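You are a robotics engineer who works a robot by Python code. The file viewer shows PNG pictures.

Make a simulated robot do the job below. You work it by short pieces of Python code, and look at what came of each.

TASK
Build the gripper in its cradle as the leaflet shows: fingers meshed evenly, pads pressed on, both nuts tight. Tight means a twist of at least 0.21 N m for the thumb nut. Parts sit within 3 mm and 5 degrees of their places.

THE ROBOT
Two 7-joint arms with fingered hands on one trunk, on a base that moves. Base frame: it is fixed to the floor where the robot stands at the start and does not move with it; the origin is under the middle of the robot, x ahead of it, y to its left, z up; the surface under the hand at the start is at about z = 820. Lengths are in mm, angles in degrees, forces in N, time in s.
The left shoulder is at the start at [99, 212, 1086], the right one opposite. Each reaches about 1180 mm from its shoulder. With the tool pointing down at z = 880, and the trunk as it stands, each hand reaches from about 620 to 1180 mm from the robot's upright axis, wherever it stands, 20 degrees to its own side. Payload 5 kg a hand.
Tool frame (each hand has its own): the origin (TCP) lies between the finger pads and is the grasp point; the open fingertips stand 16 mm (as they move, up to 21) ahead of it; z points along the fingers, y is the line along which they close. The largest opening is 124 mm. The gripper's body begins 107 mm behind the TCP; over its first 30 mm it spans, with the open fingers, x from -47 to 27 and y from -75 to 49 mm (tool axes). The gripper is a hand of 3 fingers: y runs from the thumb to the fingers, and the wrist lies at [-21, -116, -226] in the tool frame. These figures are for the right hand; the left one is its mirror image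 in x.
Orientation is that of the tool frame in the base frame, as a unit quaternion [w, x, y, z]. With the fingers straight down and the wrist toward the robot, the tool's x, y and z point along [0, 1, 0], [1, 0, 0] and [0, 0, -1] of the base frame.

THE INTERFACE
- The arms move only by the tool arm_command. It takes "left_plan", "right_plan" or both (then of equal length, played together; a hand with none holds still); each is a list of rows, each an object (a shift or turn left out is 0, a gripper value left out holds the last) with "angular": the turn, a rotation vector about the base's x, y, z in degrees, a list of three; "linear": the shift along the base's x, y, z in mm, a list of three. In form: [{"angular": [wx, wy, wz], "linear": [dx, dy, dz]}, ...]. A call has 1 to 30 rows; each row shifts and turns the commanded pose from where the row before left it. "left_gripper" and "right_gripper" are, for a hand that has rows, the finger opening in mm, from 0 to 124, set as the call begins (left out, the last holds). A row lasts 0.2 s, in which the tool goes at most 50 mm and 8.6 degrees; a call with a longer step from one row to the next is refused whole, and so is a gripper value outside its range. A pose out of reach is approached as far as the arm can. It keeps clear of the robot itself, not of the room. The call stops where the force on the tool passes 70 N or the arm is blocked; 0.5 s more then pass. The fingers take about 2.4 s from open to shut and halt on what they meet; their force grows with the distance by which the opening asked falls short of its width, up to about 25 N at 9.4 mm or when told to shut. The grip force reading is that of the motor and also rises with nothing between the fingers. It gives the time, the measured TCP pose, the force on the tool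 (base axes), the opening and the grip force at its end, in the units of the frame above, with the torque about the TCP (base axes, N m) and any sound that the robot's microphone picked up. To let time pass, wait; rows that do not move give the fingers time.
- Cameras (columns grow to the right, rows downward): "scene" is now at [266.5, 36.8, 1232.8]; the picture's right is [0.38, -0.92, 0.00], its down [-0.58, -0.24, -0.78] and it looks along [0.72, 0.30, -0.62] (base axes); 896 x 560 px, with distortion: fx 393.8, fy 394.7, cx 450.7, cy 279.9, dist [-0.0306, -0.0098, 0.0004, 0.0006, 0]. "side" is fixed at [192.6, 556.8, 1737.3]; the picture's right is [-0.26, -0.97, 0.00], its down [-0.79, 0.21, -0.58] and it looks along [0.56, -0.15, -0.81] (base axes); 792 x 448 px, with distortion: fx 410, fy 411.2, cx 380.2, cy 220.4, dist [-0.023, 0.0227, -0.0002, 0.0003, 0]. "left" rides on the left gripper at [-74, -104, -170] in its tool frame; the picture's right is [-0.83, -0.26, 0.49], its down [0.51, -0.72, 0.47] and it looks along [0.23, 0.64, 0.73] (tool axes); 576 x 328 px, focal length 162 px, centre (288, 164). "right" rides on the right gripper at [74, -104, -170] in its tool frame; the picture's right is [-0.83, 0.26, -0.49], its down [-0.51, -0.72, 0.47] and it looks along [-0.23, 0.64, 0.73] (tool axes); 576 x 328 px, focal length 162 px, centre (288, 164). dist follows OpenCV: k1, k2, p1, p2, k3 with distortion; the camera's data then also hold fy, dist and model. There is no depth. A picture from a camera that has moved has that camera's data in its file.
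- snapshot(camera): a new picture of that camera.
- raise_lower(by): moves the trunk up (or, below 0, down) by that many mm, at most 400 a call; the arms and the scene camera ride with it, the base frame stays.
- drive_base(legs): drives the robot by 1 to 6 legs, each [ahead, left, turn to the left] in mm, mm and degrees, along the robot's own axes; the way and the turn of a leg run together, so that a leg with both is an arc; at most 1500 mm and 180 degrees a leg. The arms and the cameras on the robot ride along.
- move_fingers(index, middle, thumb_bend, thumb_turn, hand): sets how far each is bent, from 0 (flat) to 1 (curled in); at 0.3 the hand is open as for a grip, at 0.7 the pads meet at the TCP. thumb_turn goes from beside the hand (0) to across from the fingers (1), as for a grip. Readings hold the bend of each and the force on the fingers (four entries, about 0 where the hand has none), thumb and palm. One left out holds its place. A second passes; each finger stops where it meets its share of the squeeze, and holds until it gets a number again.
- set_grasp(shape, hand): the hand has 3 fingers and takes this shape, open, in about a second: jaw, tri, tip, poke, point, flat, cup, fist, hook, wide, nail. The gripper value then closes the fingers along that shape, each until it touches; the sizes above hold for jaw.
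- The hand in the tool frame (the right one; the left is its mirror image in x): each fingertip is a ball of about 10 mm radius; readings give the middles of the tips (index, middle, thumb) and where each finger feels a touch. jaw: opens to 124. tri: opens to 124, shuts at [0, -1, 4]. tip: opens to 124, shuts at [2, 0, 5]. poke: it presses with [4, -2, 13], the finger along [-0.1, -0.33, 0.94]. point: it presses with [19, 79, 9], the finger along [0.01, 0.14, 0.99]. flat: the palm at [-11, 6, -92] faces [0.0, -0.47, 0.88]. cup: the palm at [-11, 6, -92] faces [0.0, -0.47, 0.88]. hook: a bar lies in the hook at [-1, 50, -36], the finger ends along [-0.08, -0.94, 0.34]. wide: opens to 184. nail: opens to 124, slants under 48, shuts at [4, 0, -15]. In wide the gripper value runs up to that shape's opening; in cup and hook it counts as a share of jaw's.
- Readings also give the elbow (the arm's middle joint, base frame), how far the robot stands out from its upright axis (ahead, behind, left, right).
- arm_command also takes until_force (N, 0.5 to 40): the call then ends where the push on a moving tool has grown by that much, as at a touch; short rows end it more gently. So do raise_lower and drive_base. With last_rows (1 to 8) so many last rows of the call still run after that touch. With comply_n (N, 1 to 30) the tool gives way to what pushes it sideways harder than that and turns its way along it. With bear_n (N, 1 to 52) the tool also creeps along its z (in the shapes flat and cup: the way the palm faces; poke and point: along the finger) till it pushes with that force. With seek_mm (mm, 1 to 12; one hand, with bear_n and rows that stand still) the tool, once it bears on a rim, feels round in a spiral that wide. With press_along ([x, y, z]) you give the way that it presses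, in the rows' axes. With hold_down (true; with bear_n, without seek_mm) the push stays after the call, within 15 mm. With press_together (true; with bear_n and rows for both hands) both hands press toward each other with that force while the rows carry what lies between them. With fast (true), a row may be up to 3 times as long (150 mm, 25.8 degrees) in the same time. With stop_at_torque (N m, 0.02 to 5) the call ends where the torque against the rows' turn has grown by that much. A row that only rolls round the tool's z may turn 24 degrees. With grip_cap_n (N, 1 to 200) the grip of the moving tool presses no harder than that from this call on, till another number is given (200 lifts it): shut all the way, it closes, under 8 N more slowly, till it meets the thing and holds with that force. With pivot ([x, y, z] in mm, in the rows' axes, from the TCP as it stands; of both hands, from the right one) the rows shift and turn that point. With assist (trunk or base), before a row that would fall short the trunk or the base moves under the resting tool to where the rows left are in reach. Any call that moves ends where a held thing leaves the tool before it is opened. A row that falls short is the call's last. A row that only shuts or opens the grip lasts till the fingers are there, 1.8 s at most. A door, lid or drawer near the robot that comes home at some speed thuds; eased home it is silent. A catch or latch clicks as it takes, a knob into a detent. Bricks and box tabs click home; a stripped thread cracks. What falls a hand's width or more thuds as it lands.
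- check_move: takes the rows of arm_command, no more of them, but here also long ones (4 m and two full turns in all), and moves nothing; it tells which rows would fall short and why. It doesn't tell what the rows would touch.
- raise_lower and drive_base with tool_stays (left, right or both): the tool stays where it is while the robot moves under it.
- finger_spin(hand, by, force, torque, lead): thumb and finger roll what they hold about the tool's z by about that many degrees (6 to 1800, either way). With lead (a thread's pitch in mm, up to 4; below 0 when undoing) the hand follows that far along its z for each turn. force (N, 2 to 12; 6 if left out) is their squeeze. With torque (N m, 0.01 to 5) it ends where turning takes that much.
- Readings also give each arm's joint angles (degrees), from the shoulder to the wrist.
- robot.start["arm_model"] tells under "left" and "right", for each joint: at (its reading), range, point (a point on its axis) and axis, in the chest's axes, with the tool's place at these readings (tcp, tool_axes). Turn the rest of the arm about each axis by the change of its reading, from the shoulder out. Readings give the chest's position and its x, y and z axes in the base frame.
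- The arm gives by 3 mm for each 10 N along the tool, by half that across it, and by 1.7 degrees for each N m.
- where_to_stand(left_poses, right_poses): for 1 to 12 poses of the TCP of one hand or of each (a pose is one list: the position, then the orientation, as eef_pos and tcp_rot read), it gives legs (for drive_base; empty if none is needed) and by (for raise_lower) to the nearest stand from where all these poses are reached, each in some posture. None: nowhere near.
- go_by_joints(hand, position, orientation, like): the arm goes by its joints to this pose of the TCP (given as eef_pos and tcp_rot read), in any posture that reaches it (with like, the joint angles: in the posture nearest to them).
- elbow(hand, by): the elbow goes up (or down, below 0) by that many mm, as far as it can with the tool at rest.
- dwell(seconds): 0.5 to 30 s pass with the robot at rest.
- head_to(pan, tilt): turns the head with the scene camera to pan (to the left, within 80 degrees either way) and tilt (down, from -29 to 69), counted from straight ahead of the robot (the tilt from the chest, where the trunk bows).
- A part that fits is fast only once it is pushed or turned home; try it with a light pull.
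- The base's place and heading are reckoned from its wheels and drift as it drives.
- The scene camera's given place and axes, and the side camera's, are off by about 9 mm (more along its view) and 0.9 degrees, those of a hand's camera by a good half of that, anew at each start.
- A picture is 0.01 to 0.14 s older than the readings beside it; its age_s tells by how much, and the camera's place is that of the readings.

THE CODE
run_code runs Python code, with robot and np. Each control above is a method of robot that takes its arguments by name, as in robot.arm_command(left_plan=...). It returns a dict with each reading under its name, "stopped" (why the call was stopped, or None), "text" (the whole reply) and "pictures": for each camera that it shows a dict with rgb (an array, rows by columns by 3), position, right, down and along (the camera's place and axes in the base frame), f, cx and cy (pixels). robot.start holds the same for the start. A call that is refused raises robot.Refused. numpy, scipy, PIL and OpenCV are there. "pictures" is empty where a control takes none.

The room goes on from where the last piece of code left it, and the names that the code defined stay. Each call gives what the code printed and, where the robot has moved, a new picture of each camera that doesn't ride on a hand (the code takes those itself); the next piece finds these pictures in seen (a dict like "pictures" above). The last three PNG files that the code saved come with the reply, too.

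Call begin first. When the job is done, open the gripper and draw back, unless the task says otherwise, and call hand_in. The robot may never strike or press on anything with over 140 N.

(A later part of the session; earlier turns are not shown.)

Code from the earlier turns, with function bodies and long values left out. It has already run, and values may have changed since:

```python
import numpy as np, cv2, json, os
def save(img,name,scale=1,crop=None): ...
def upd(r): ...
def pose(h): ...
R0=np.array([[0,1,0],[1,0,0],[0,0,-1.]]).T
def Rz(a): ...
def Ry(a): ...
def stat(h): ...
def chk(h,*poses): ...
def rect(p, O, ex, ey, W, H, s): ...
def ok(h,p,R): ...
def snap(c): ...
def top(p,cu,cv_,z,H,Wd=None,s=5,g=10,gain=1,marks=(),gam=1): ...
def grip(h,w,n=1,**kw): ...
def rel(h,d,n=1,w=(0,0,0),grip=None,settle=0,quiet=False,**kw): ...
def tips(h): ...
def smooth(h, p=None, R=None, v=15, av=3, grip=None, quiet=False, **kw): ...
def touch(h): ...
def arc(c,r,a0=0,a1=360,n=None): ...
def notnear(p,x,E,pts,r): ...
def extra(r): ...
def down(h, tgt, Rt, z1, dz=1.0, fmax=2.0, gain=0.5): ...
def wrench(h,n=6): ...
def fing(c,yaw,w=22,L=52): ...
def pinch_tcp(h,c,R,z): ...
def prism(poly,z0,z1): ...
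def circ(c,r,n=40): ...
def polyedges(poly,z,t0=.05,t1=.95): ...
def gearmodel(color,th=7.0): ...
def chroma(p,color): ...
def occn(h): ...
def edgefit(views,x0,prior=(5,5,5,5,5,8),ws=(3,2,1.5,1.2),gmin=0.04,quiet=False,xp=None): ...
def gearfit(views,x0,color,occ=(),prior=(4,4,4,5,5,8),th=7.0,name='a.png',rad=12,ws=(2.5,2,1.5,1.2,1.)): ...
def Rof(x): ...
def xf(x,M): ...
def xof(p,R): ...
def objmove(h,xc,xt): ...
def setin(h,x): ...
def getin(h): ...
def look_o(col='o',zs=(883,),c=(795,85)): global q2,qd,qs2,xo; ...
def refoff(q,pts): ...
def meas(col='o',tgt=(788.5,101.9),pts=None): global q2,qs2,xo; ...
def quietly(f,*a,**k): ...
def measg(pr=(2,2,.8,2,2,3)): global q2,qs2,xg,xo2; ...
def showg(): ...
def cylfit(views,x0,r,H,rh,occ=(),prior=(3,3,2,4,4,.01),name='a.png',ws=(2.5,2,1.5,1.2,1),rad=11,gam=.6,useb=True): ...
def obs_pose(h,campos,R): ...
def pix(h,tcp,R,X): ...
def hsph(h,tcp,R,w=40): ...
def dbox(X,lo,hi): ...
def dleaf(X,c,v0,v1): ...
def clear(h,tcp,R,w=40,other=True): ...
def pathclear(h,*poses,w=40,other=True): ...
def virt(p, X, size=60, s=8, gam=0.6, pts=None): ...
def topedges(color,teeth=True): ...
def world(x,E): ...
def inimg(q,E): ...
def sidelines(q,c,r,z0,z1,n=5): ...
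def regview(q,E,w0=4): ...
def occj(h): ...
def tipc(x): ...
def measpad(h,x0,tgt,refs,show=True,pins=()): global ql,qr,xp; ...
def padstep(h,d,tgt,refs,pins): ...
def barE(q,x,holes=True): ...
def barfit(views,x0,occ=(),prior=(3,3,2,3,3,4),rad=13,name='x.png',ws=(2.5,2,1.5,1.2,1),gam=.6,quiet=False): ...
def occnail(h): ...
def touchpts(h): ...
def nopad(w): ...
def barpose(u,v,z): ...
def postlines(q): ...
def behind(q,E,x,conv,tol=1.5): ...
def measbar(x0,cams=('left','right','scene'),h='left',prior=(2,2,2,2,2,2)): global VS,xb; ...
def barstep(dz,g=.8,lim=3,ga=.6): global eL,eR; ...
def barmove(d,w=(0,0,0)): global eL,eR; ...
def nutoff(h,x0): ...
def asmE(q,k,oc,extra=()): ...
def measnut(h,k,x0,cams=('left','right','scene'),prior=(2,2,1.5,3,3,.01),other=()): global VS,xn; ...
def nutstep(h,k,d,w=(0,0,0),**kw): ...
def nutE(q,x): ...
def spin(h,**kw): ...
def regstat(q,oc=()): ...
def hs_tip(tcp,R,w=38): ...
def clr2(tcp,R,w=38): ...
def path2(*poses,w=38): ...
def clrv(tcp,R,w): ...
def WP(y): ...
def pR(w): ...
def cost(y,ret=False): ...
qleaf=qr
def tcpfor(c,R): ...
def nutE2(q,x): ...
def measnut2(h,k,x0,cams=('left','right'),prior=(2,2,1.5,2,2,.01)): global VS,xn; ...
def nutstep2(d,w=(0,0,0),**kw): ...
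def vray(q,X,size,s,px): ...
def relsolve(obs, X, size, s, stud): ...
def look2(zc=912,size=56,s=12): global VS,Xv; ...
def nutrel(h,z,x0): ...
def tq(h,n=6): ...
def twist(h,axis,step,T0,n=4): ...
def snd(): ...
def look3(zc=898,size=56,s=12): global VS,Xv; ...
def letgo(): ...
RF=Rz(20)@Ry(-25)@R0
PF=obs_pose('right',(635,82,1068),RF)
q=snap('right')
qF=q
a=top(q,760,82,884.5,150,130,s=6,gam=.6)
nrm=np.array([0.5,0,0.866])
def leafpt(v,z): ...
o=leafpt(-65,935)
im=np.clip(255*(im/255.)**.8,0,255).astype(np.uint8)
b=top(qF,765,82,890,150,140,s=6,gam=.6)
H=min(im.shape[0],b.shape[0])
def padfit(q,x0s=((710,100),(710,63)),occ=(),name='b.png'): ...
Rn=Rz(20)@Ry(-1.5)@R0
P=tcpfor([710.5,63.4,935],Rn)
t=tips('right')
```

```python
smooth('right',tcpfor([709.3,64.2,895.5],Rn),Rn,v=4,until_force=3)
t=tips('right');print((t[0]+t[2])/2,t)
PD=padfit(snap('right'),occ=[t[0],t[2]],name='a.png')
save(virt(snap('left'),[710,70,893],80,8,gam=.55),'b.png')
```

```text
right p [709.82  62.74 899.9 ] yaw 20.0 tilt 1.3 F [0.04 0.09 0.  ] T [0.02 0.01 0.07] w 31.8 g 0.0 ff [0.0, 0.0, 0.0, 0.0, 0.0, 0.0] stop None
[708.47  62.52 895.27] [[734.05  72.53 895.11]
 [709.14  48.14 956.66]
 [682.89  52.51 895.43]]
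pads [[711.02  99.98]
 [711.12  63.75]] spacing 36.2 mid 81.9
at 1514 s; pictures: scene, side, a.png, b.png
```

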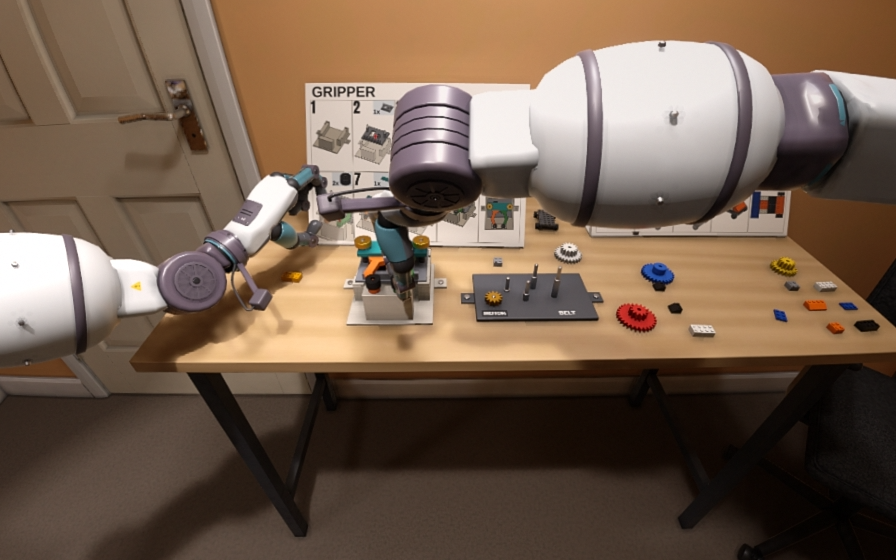

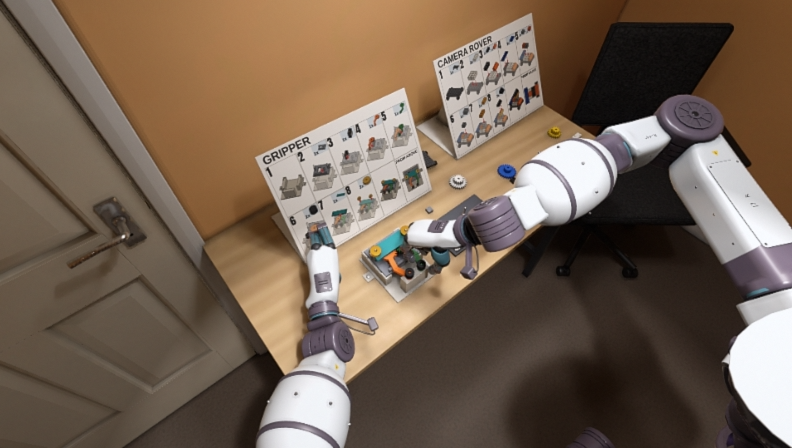

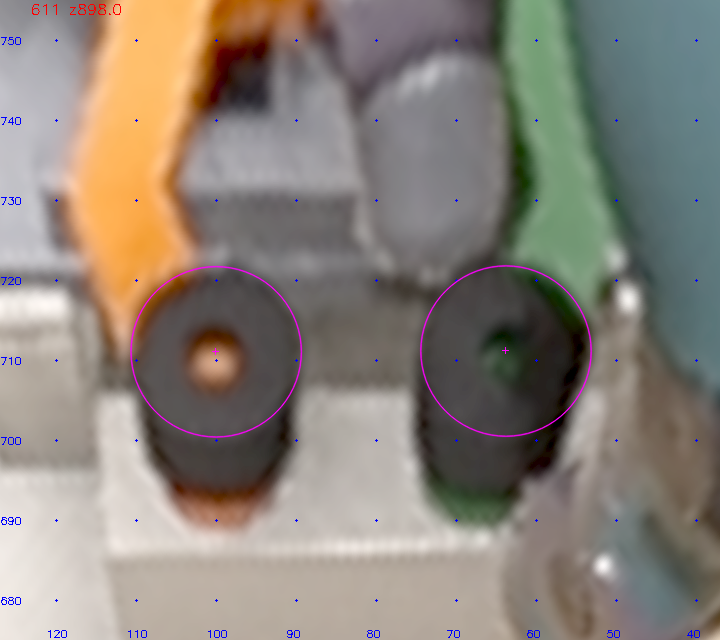

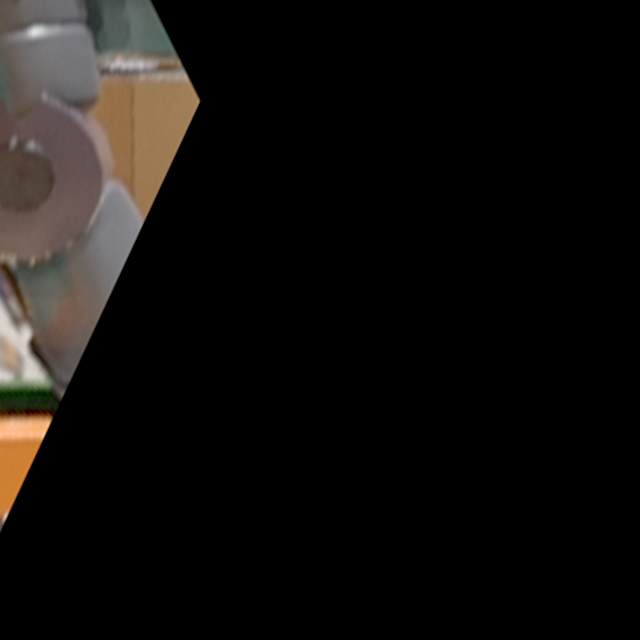

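```python
rel('right',[2.0,.7,0],2,settle=2)
t=tips('right');print((t[0]+t[2])/2)
grip('right',10,10,grip_cap_n=4);stat('right');print(tq('right',2),touch('right'))
t=tips('right');print((t[0]+t[2])/2)
PD=padfit(snap('right'),occ=[t[0],t[2]],name='a.png')
```

```text
right p [712.45  63.59 899.4 ] yaw 20.0 tilt 1.3 F [ 0.12 -0.48 -0.2 ] T [-0.02  0.01  0.  ] w 31.8 g 0.0 ff [0.0, 0.1, 0.0, 0.0, 0.1, 0.1] stop None
[711.1   63.38 894.77]
right p [712.37  63.41 899.4 ] yaw 20.0 tilt 1.3 F [0.65 0.27 0.2 ] T [ 0.01 -0.    0.03] w 16.3 g 3.4 ff [4.0, 0.1, 0.1, 0.1, 4.0, 0.1] stop None
(array([ 0.01,  0.01, -0.01]), array([-0.  ,  0.08,  0.2 ])) right_touch: [[2.0, 9.2, 5.1], -, [1.6, -10.9, 4.4]]
[711.58  65.15 895.  ]
pads [[710.42 100.44]
 [709.    62.92]] spacing 37.5 mid 81.7
at 1519 s; pictures: scene, side, a.png
```

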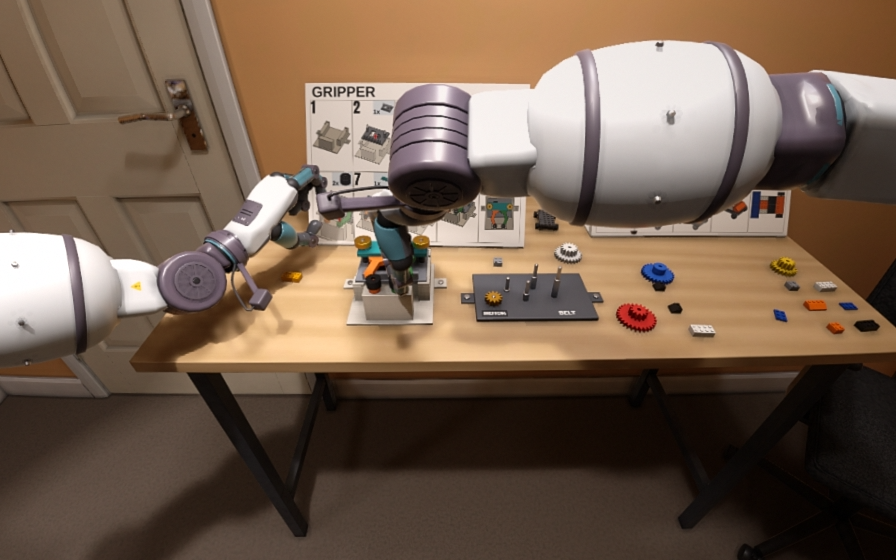

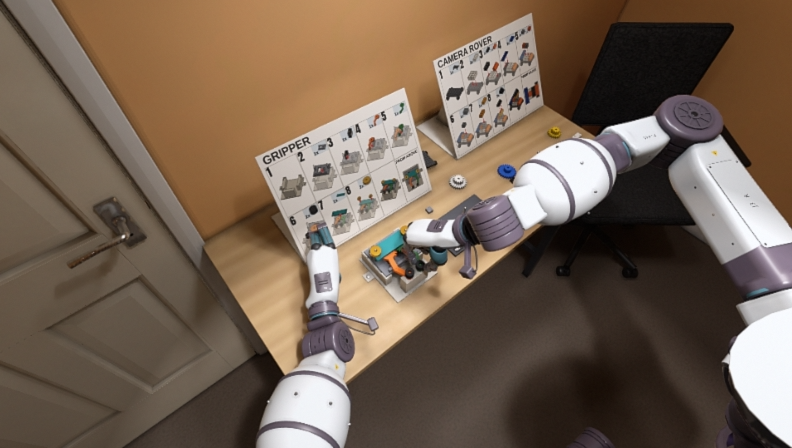

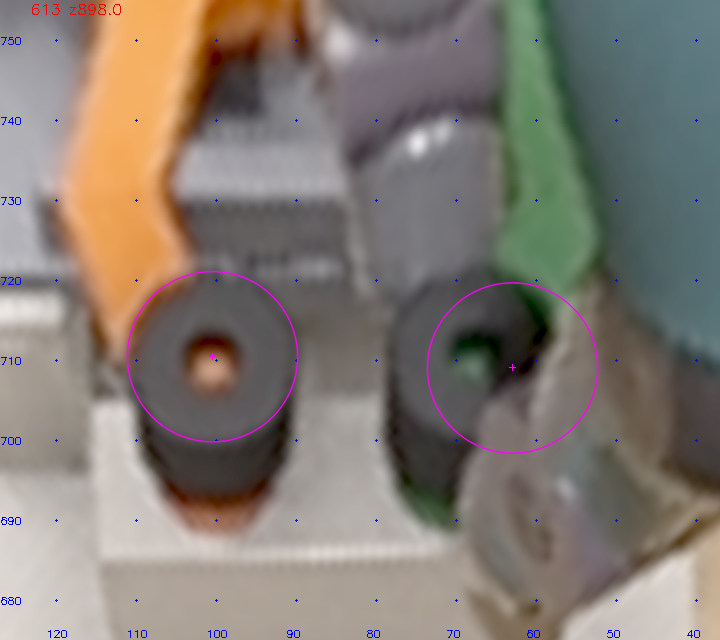

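```python
rel('right',[0,-4,0],6,settle=3,until_force=3)
t=tips('right');m=(t[0]+t[2])/2;print(m,tq('right',2))
PD=padfit(snap('right'),x0s=((710,100.5),(710.5,m[1]+2)),occ=[t[0],t[2]],name='a.png')
```

```text
>> stopped in row 4 (right hand): the force on the tool changed by as much as was asked; the commanded pose now lies on the row's line, as far along as the tool got
right p [713.56  61.83 898.  ] yaw 20.0 tilt 1.3 F [-0.48 -0.12  1.8 ] T [ 0.01 -0.    0.01] w 15.9 g 3.8 ff [4.4, 0.0, 0.1, 0.1, 4.5, 0.0] stop stopped in row 4 (right hand): the force on the tool changed by as much as was asked; the commanded pose now lies on the row's line, as far along as the tool got
[712.76  63.57 893.6 ] (array([-0.  , -0.03,  0.03]), array([ 0.1 , -0.08,  0.74]))
pads [[709.46 100.32]
 [710.03  66.75]] spacing 33.6 mid 83.5
at 1521 s; pictures: scene, side, a.png
```

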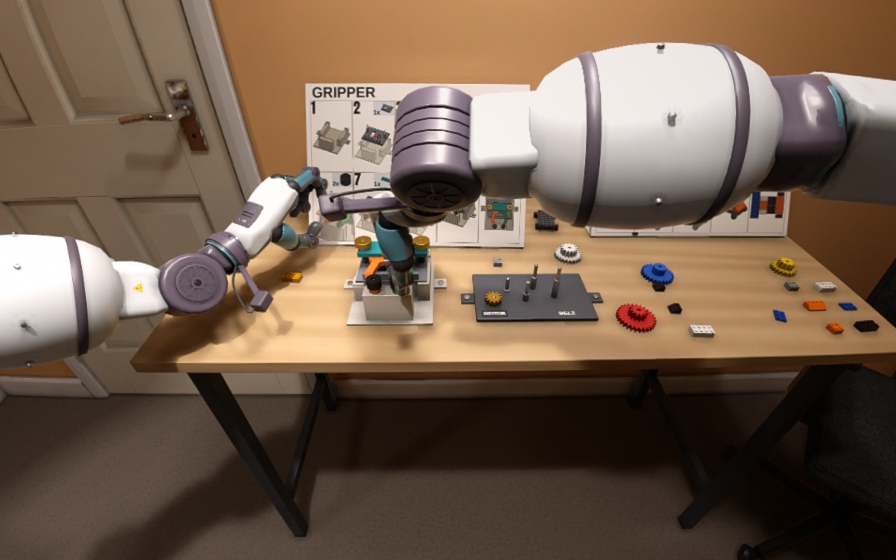

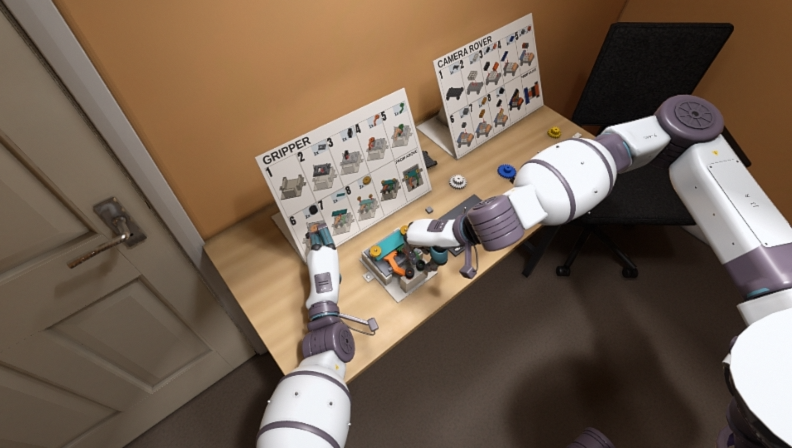

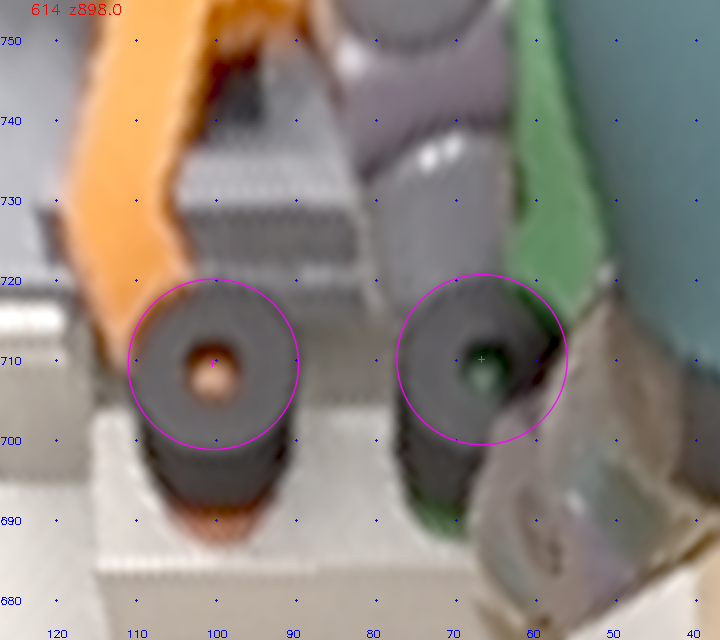

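```python
rel('right',[-.5,-3.5,.7],5,settle=3)
t=tips('right');m=(t[0]+t[2])/2;print(m,tq('right',2))
PD=padfit(snap('right'),x0s=((710,100.5),(710,m[1]+3)),occ=[t[0],t[2]],name='a.png')
```

```text
right p [713.86  56.83 898.9 ] yaw 20.1 tilt 1.3 F [-0.56 -0.31  0.5 ] T [ 0.02 -0.01  0.02] w 15.8 g 3.7 ff [4.5, 0.1, 0.0, 0.1, 4.4, 0.1] stop None
[713.06  58.57 894.5 ] (array([0.02, 0.  , 0.03]), array([ 0.08,  0.25, -0.09]))
pads [[710.95 100.14]
 [711.65  61.71]] spacing 38.4 mid 80.9
at 1524 s; pictures: scene, side, a.png
```

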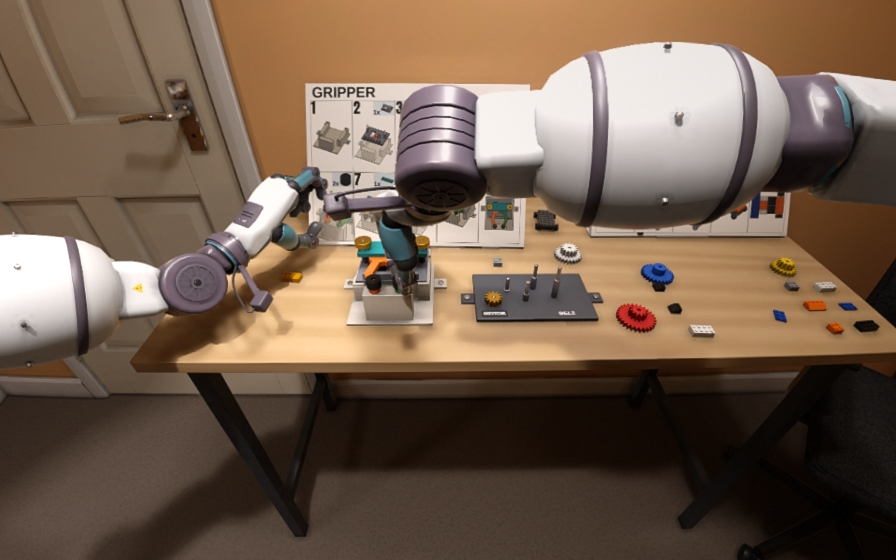

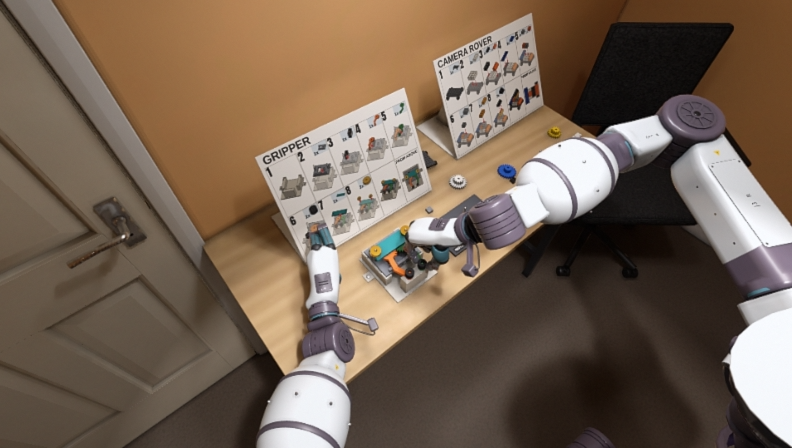

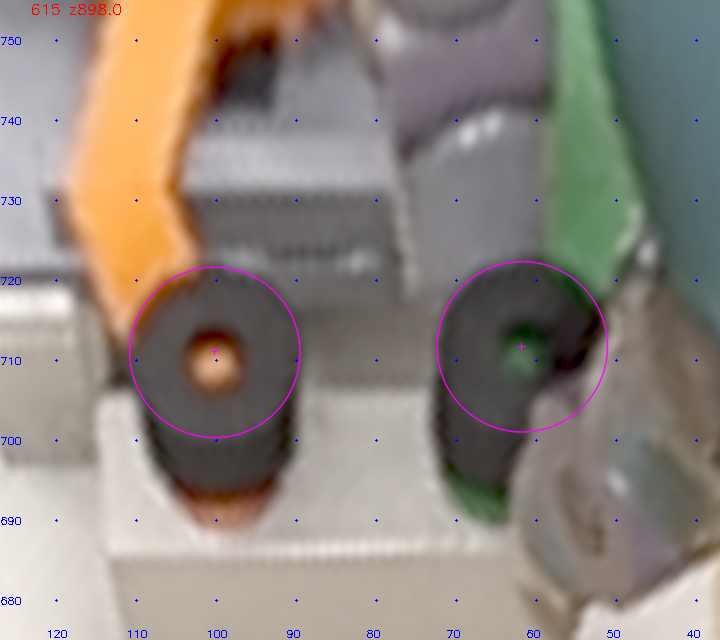

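```python
rel('right',[0,-2.2,0],3,settle=3)
t=tips('right');m=(t[0]+t[2])/2;print(m,tq('right',2))
PD=padfit(snap('right'),x0s=((710,101),(710.5,m[1]+3)),occ=[t[0],t[2]],name='a.png')
```

```text
right p [712.17  55.91 899.7 ] yaw 20.1 tilt 1.3 F [ 0.58  0.62 -1.1 ] T [0.02 0.02 0.05] w 15.8 g 4.2 ff [4.5, 0.0, 0.1, 0.0, 4.4, 0.0] stop None
[711.38  57.65 895.3 ] (array([ 0.02, -0.01,  0.04]), array([ 0.1 ,  0.47, -0.25]))
pads [[709.28 101.96]
 [710.54  62.13]] spacing 39.9 mid 82.0
at 1526 s; pictures: scene, side, a.png
```

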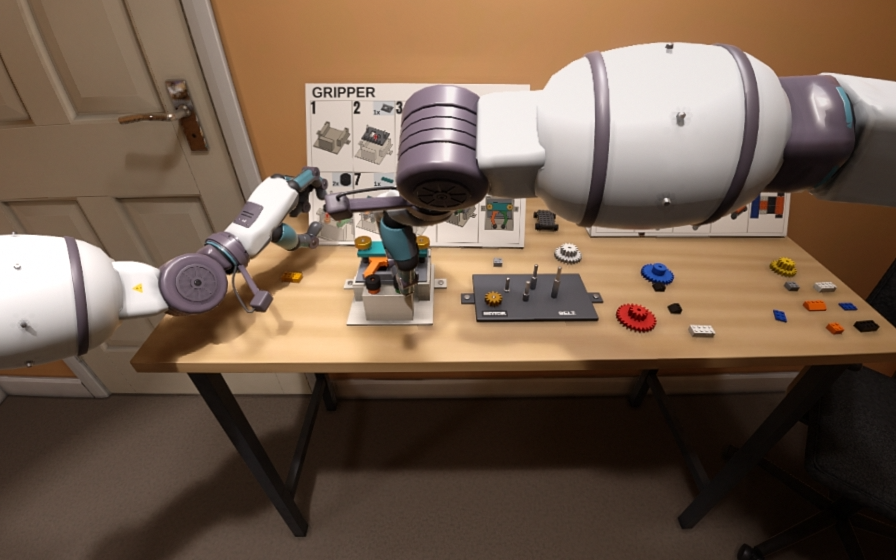

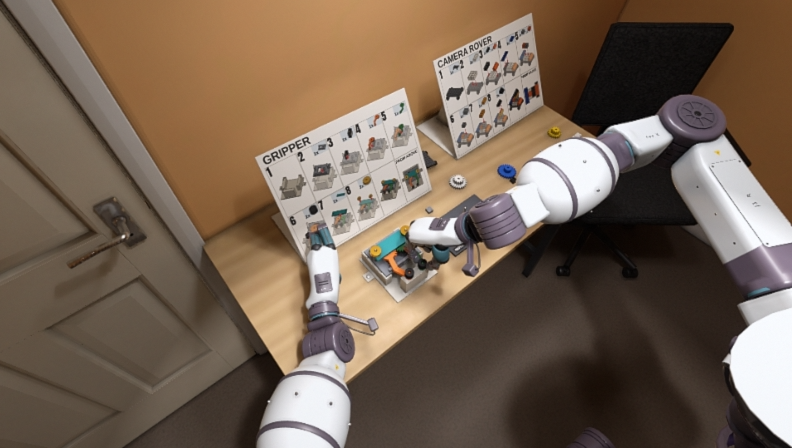

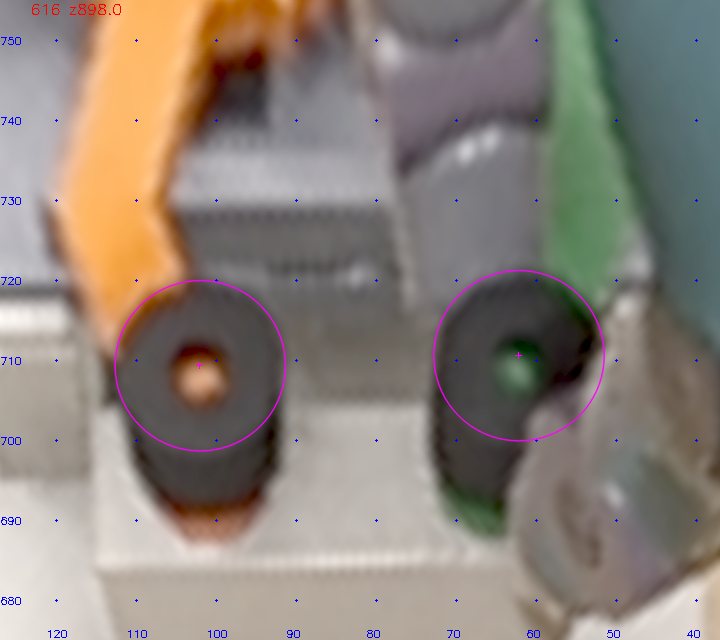

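```python
def blockedge(q):
    # left edge of the cradle's front block (top at zb), as a reference
    im=rect(q,[700,125,898],[0,-1,0],[-1,0,0],20,8,10).astype(float).mean(2).mean(0)
    g=np.gradient(cv2.GaussianBlur(im[None],(0,0),3)[0]);return 125-(np.arange(200)+.5)/10,g
rel('right',[0,-1.5,0],2,settle=3)
t=tips('right');m=(t[0]+t[2])/2;print(m,tq('right',2))
q=snap('right');PD=padfit(q,x0s=((710,102.5),(710.5,m[1]+3.5)),occ=[t[0],t[2]],name='a.png')
```

```text
right p [712.45  54.49 898.5 ] yaw 20.1 tilt 1.4 F [ 0.11  1.04 -0.5 ] T [ 0.01 -0.02  0.09] w 15.8 g 3.8 ff [4.7, 0.1, 0.0, 0.1, 4.5, 0.0] stop None
[711.66  56.25 894.1 ] (array([0.  , 0.02, 0.08]), array([0.16, 0.7 , 0.21]))
pads [[711.34 102.68]
 [712.67  59.47]] spacing 43.2 mid 81.1
at 1528 s; pictures: scene, side, a.png
```

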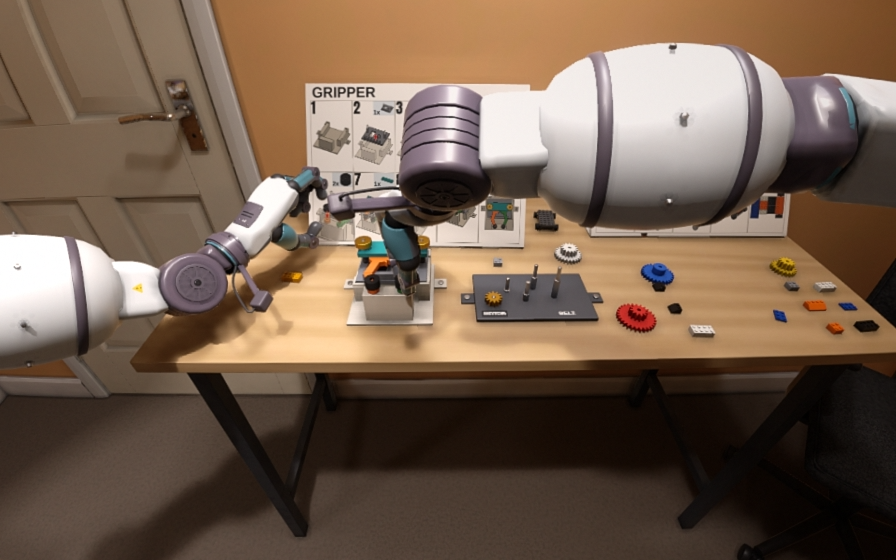

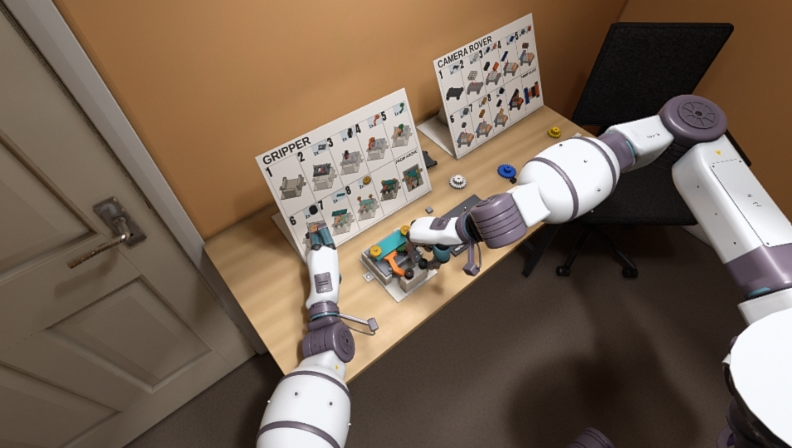

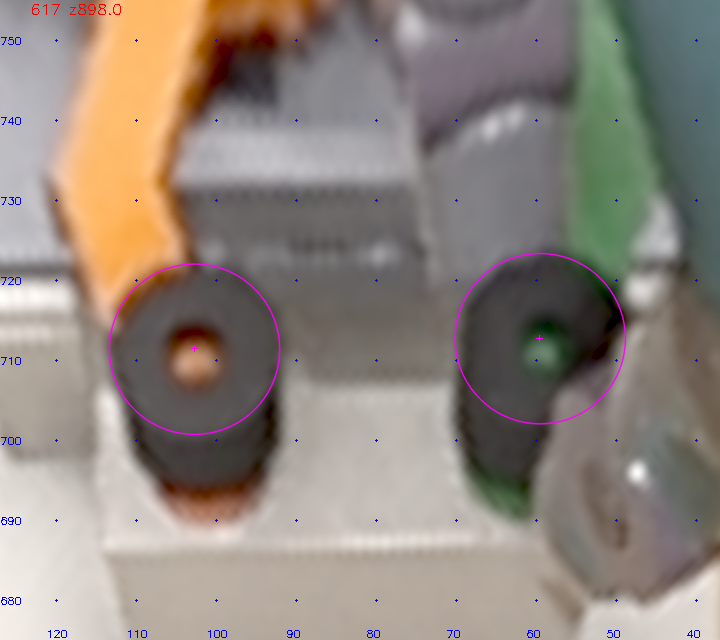

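```python
rel('right',[0,2.6,0],4,settle=3)
t=tips('right');m=(t[0]+t[2])/2;print(m,tq('right',2))
q=snap('right');PD=padfit(q,x0s=((710,102.5),(710.5,m[1]+3.5)),occ=[t[0],t[2]],name='a.png')
```

```text
right p [711.73  57.18 899.3 ] yaw 20.1 tilt 1.3 F [-0.64  0.81  0.  ] T [-0.   -0.01  0.02] w 15.8 g 4.1 ff [4.2, 0.1, 0.1, 0.0, 4.1, 0.1] stop None
[710.93  58.92 894.9 ] (array([-0.  , -0.04,  0.03]), array([-0.08,  0.17,  0.08]))
pads [[709.36 102.41]
 [710.73  62.55]] spacing 39.9 mid 82.5
at 1531 s; pictures: scene, side, a.png
```

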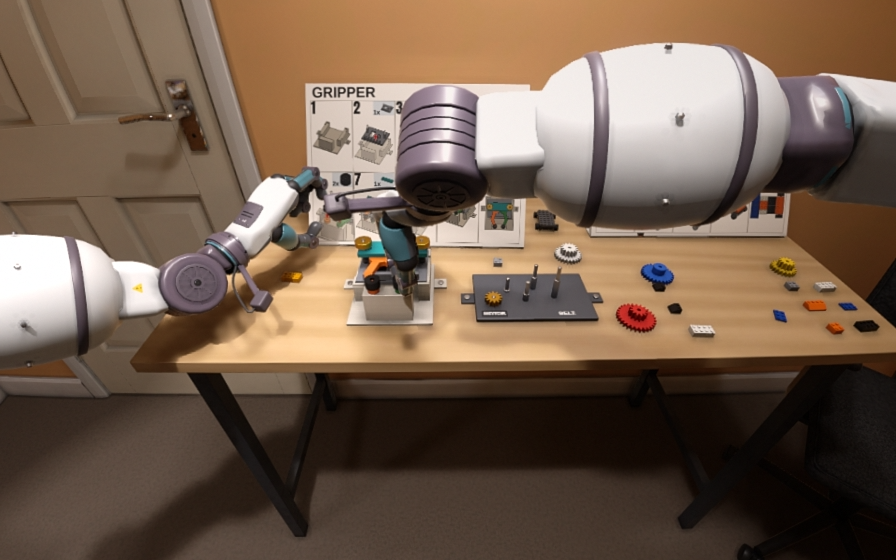

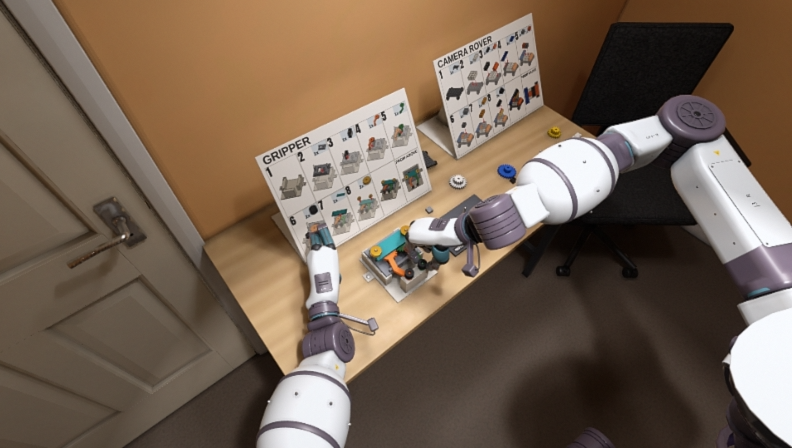

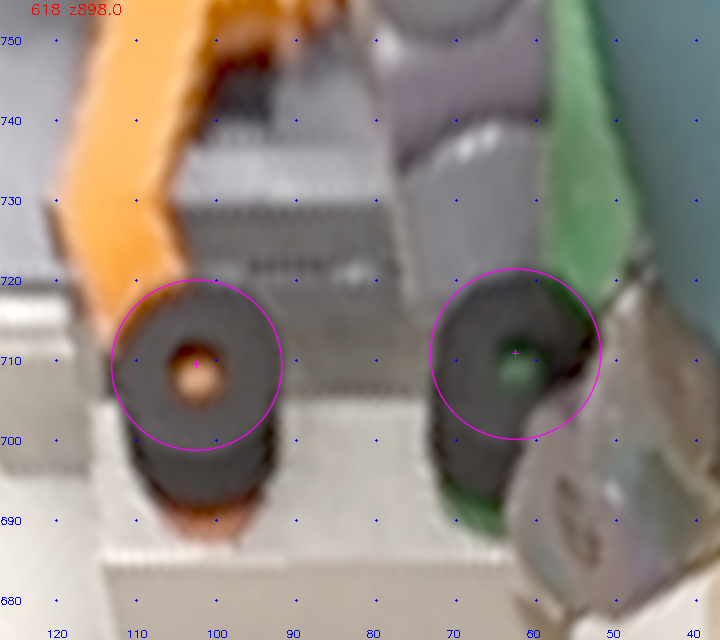

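```python
for w in (20,24,28,36):
    grip('right',w,2)
stat('right')
t=tips('right');q=snap('right');PD=padfit(q,x0s=((710,102.5),(710.5,62.5)),occ=[t[0],t[2]],name='b.png')
rel('right',[0,0,55],8,settle=2)
smooth('right',PF+[0,0,5],RF,v=10,av=3)
q=snap('right');qF2=q
PD=padfit(q,x0s=((710,101.5),(710.5,61.5)),name='b.png')
a=top(q,760,82,884.5,150,130,s=6,gam=.6);b=top(q,760,82,898,150,130,s=6,gam=.6)
save(np.hstack([a,b]),'a.png')
```

```text
right p [711.69  57.09 899.4 ] yaw 20.0 tilt 1.4 F [-0.45 -0.57 -0.1 ] T [0.02 0.01 0.03] w 31.7 g 0.0 ff [0.0, 0.0, 0.1, 0.1, 0.1, 0.0] stop None
pads [[709.31 102.81]
 [709.89  62.12]] spacing 40.7 mid 82.5
right p [712.2   58.06 954.8 ] yaw 20.0 tilt 1.4 F [-0.72  0.08 -0.1 ] T [-0.01  0.   -0.01] w 31.7 g 0.1 ff [0.1, 0.0, 0.0, 0.0, 0.0, 0.1] stop None
right p [817.2  69.6 962.7] yaw 20.2 tilt 24.9 F [ 0.09 -0.04  0.4 ] T [ 0.01 -0.    0.03] w 31.8 g 0.0 ff [0.0, 0.1, 0.0, 0.0, 0.1, 0.0] stop None
pads [[709.35 102.01]
 [709.89  61.41]] spacing 40.6 mid 81.7
at 1545 s; pictures: scene, side, b.png, a.png
```

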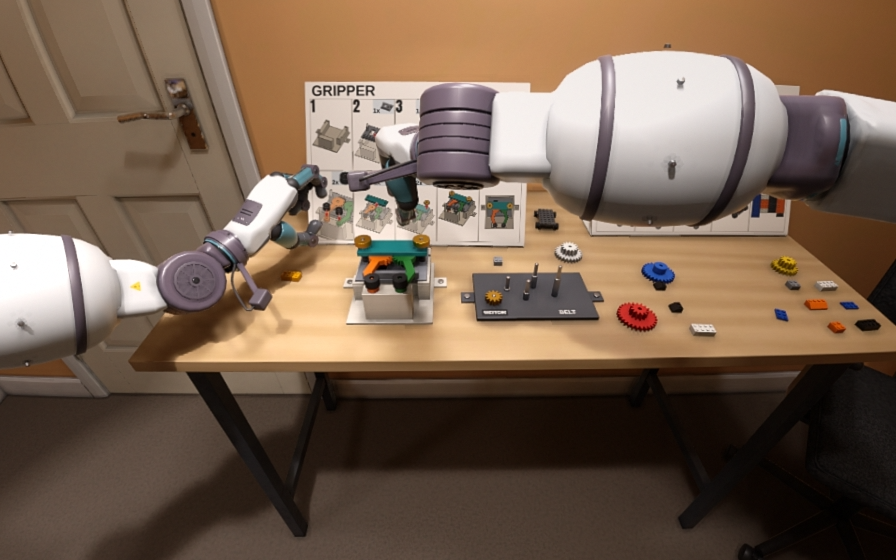

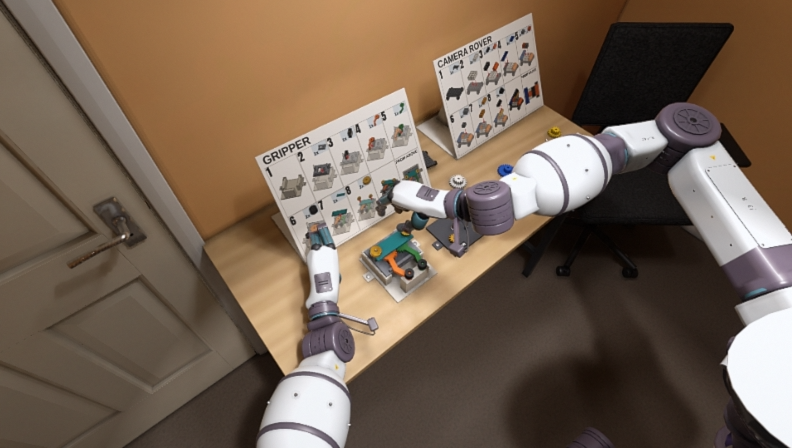

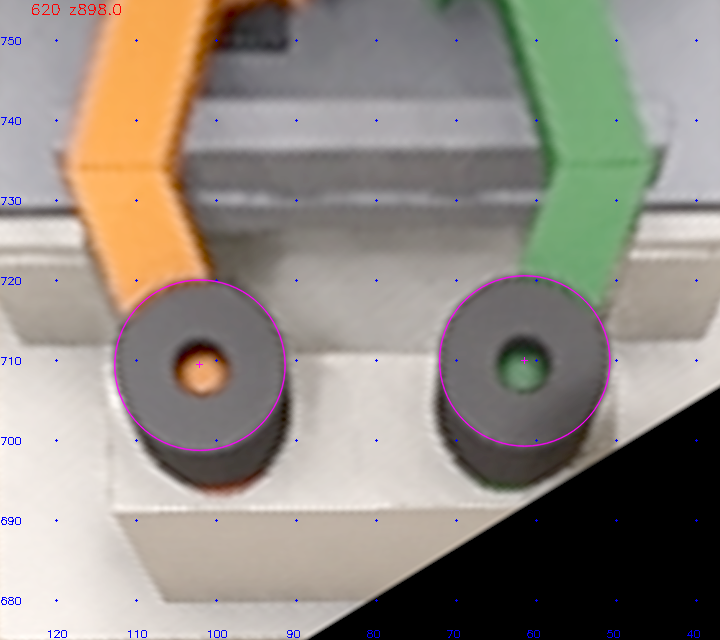

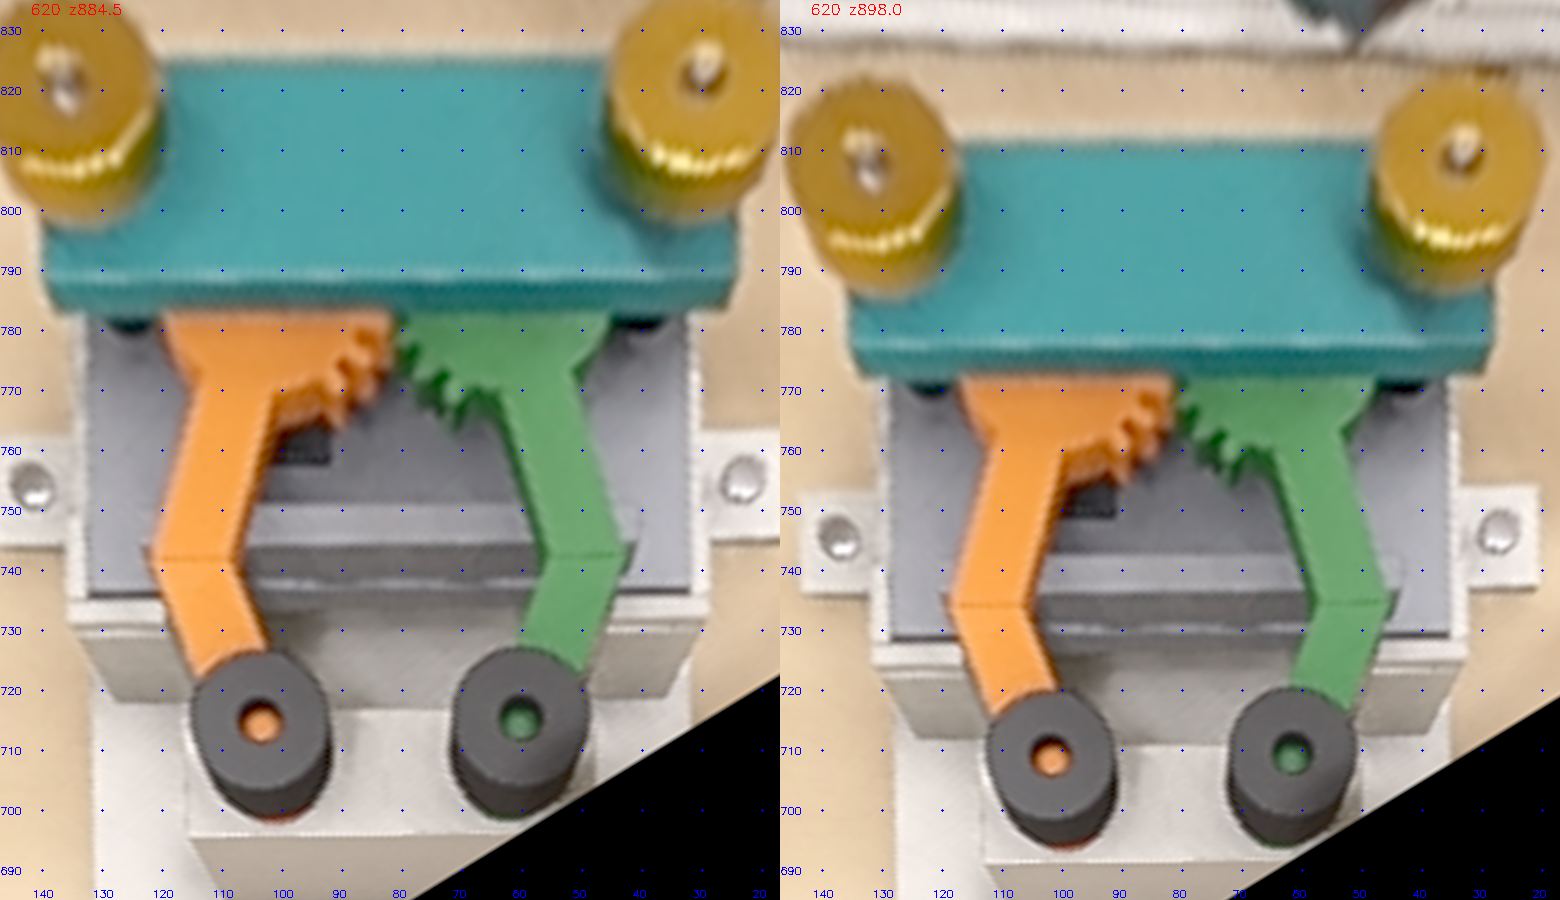

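```python
q=snap('left');save(virt(q,[775,82,880],190,6,gam=.55),'a.png')
pl,Rl=pose('left')
L1=(pl+[-25,25,60],Rl);L2=(np.array([800,290,1000.]),Rz(-10)@Ry(-20)@R0);L3=(np.array([700,330,1020.]),Rz(0)@R0)
pathclear('left',L1,L2,L3);chk('left',L1,L2,L3)
pr,Rr=pose('right')
R1=(pr+[-10,-20,60],Rr);R2=(np.array([680,-200,1040.]),Rz(0)@R0)
pathclear('right',R1,R2);r=chk('right',R1,R2)
print(robot.start.keys())
```

```text
{'table': (32, 17), 'cradle': (67, 0), 'leaf1': (40, 9), 'leaf2': (490, 5), 'wall': (227, 9), 'other': (101, 7)}
every row is in reach
left fingertips at the last pose, as now bent (base frame): [[548.0, 581.0, 1034.0], [511.0, 584.0, 1077.0], [494.0, 559.0, 1037.0]]
{'table': (113, 0), 'cradle': (23, 0), 'leaf1': (111, 9), 'leaf2': (301, 10), 'wall': (287, 10), 'other': (99, 6)}
every row is in reach
right fingertips at the last pose, as now bent (base frame): [[730.0, 88.0, 1034.0], [706.0, 63.0, 1097.0], [678.0, 65.0, 1036.0]]
dict_keys(['stopped', 'text', 't', 'left_eef_pos', 'left_tcp_rot', 'left_force', 'left_ft_torque', 'left_width', 'left_grasp_force', 'left_shape', 'left_bend', 'left_finger forces', 'left_fingertips', 'left_joint angles', 'left_elbow', 'right_eef_pos', 'right_tcp_rot', 'right_force', 'right_ft_torque', 'right_width', 'right_grasp_force', 'right_shape', 'right_bend', 'right_finger forces', 'right_fingertips', 'right_joint angles', 'right_elbow', 'trunk travel left (down, up)', 'robot x, y, heading', 'stands out', 'chest position', 'chest axes', 'head pan, tilt', 'pictures', 'arm_model'])
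at 1545 s; pictures: scene, side, a.png
```

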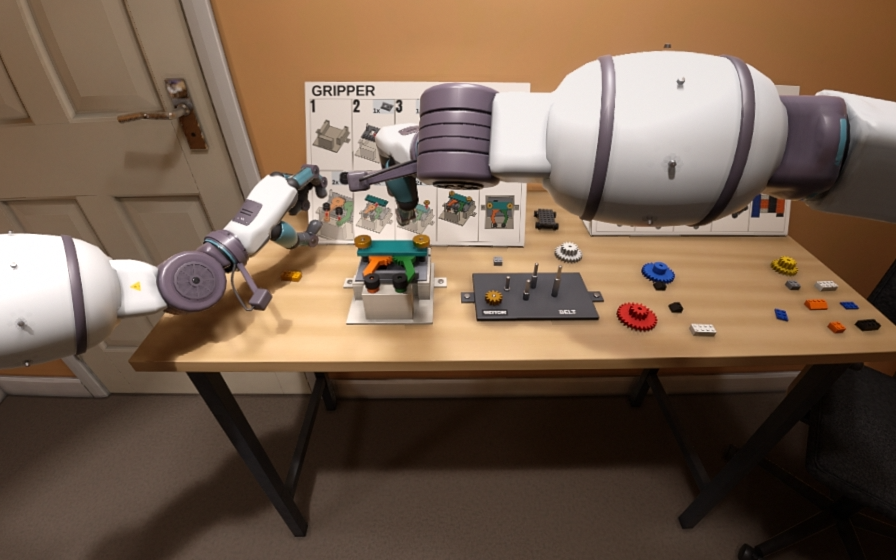

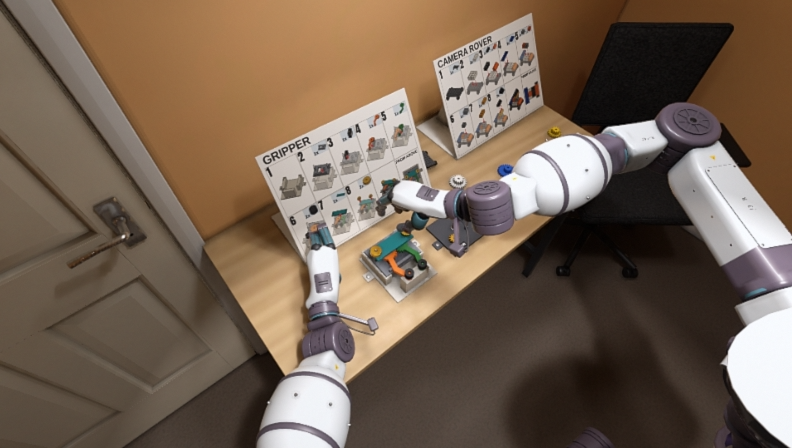

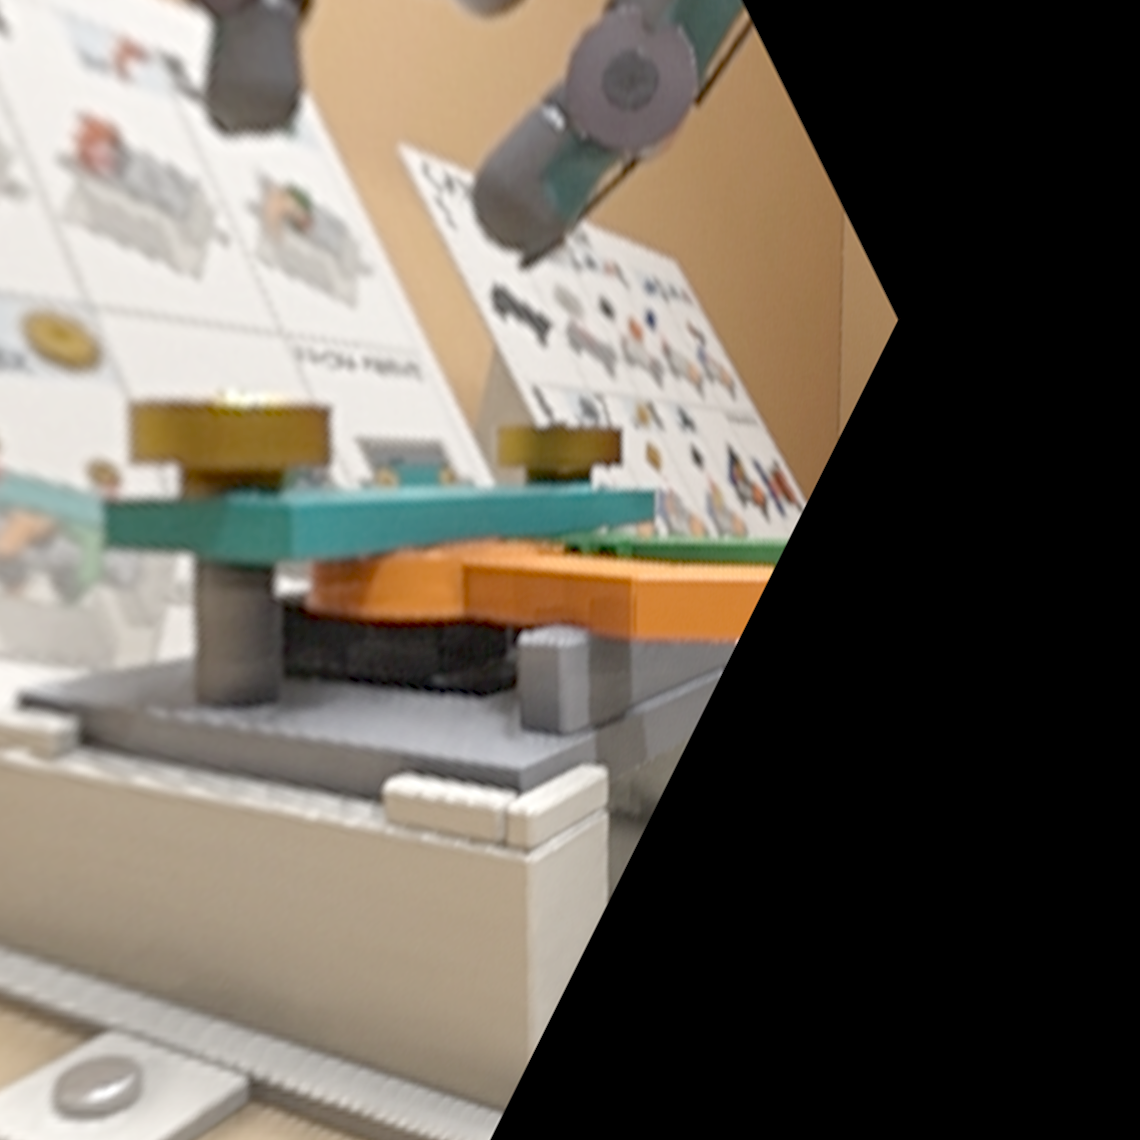

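```python
smooth('right',*R1,v=15,av=3);smooth('right',*R2,v=25,av=4)
smooth('left',*L1,v=12,av=3);smooth('left',*L2,v=15,av=4);smooth('left',*L3,v=20,av=4)
for h in('left','right'):
    upd(robot.set_grasp(shape='jaw',hand=h));grip(h,110,6,grip_cap_n=200);stat(h)
upd(robot.dwell(seconds=3))
s0=robot.start['pictures']['side']['rgb'];s1=snap('side')['rgb']
c=lambda im:cv2.resize(im[0:340,190:640],None,fx=2,fy=2,interpolation=cv2.INTER_CUBIC)
save(np.hstack([c(s0),c(s1)]),'a.png')
```

```text
right p [ 807.1    49.76 1023.3 ] yaw 20.2 tilt 25.0 F [0.52 0.22 0.2 ] T [ 0.01  0.01 -0.03] w 31.8 g 0.0 ff [0.0, 0.0, 0.1, 0.0, 0.1, 0.0] stop None
right p [ 678.62 -201.9  1039.2 ] yaw -0.0 tilt 0.3 F [ 0.47  0.35 -0.2 ] T [-0.01  0.    0.04] w 31.8 g 0.0 ff [0.1, 0.1, 0.0, 0.0, 0.0, 0.0] stop None
left p [867.44 240.52 969.8 ] yaw -26.1 tilt 61.9 F [ 0.21  0.24 -0.4 ] T [ 0.03  0.02 -0.03] w 35.8 g 0.0 ff [0.1, 0.0, 0.0, 0.0, 0.1, 0.1] stop None
left p [ 800.44  290.07 1001.1 ] yaw -10.1 tilt 20.3 F [ 0.16 -0.39  0.8 ] T [-0.   -0.01  0.  ] w 35.8 g 0.0 ff [0.0, 0.1, 0.0, 0.0, 0.0, 0.1] stop None
left p [ 700.39  328.68 1020.8 ] yaw -0.0 tilt 0.4 F [ 0.54 -0.01  1.4 ] T [-0.02 -0.03  0.01] w 35.8 g 0.1 ff [0.0, 0.1, 0.1, 0.1, 0.0, 0.1] stop None
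left p [ 700.46  329.09 1020.7 ] yaw -0.0 tilt 0.4 F [ 0.04  0.09 -0.4 ] T [ 0.01 -0.03 -0.01] w 108.5 g 0.0 ff [0.0, 0.0, 0.1, 0.0, 0.1, 0.0] stop None
right p [ 678.94 -201.92 1039.5 ] yaw 0.1 tilt 0.3 F [-0.18  0.08  0.1 ] T [ 0.    0.   -0.02] w 109.9 g 0.0 ff [0.0, 0.0, 0.0, 0.0, 0.0, 0.1] stop None
at 1569 s; pictures: scene, side, a.png
```

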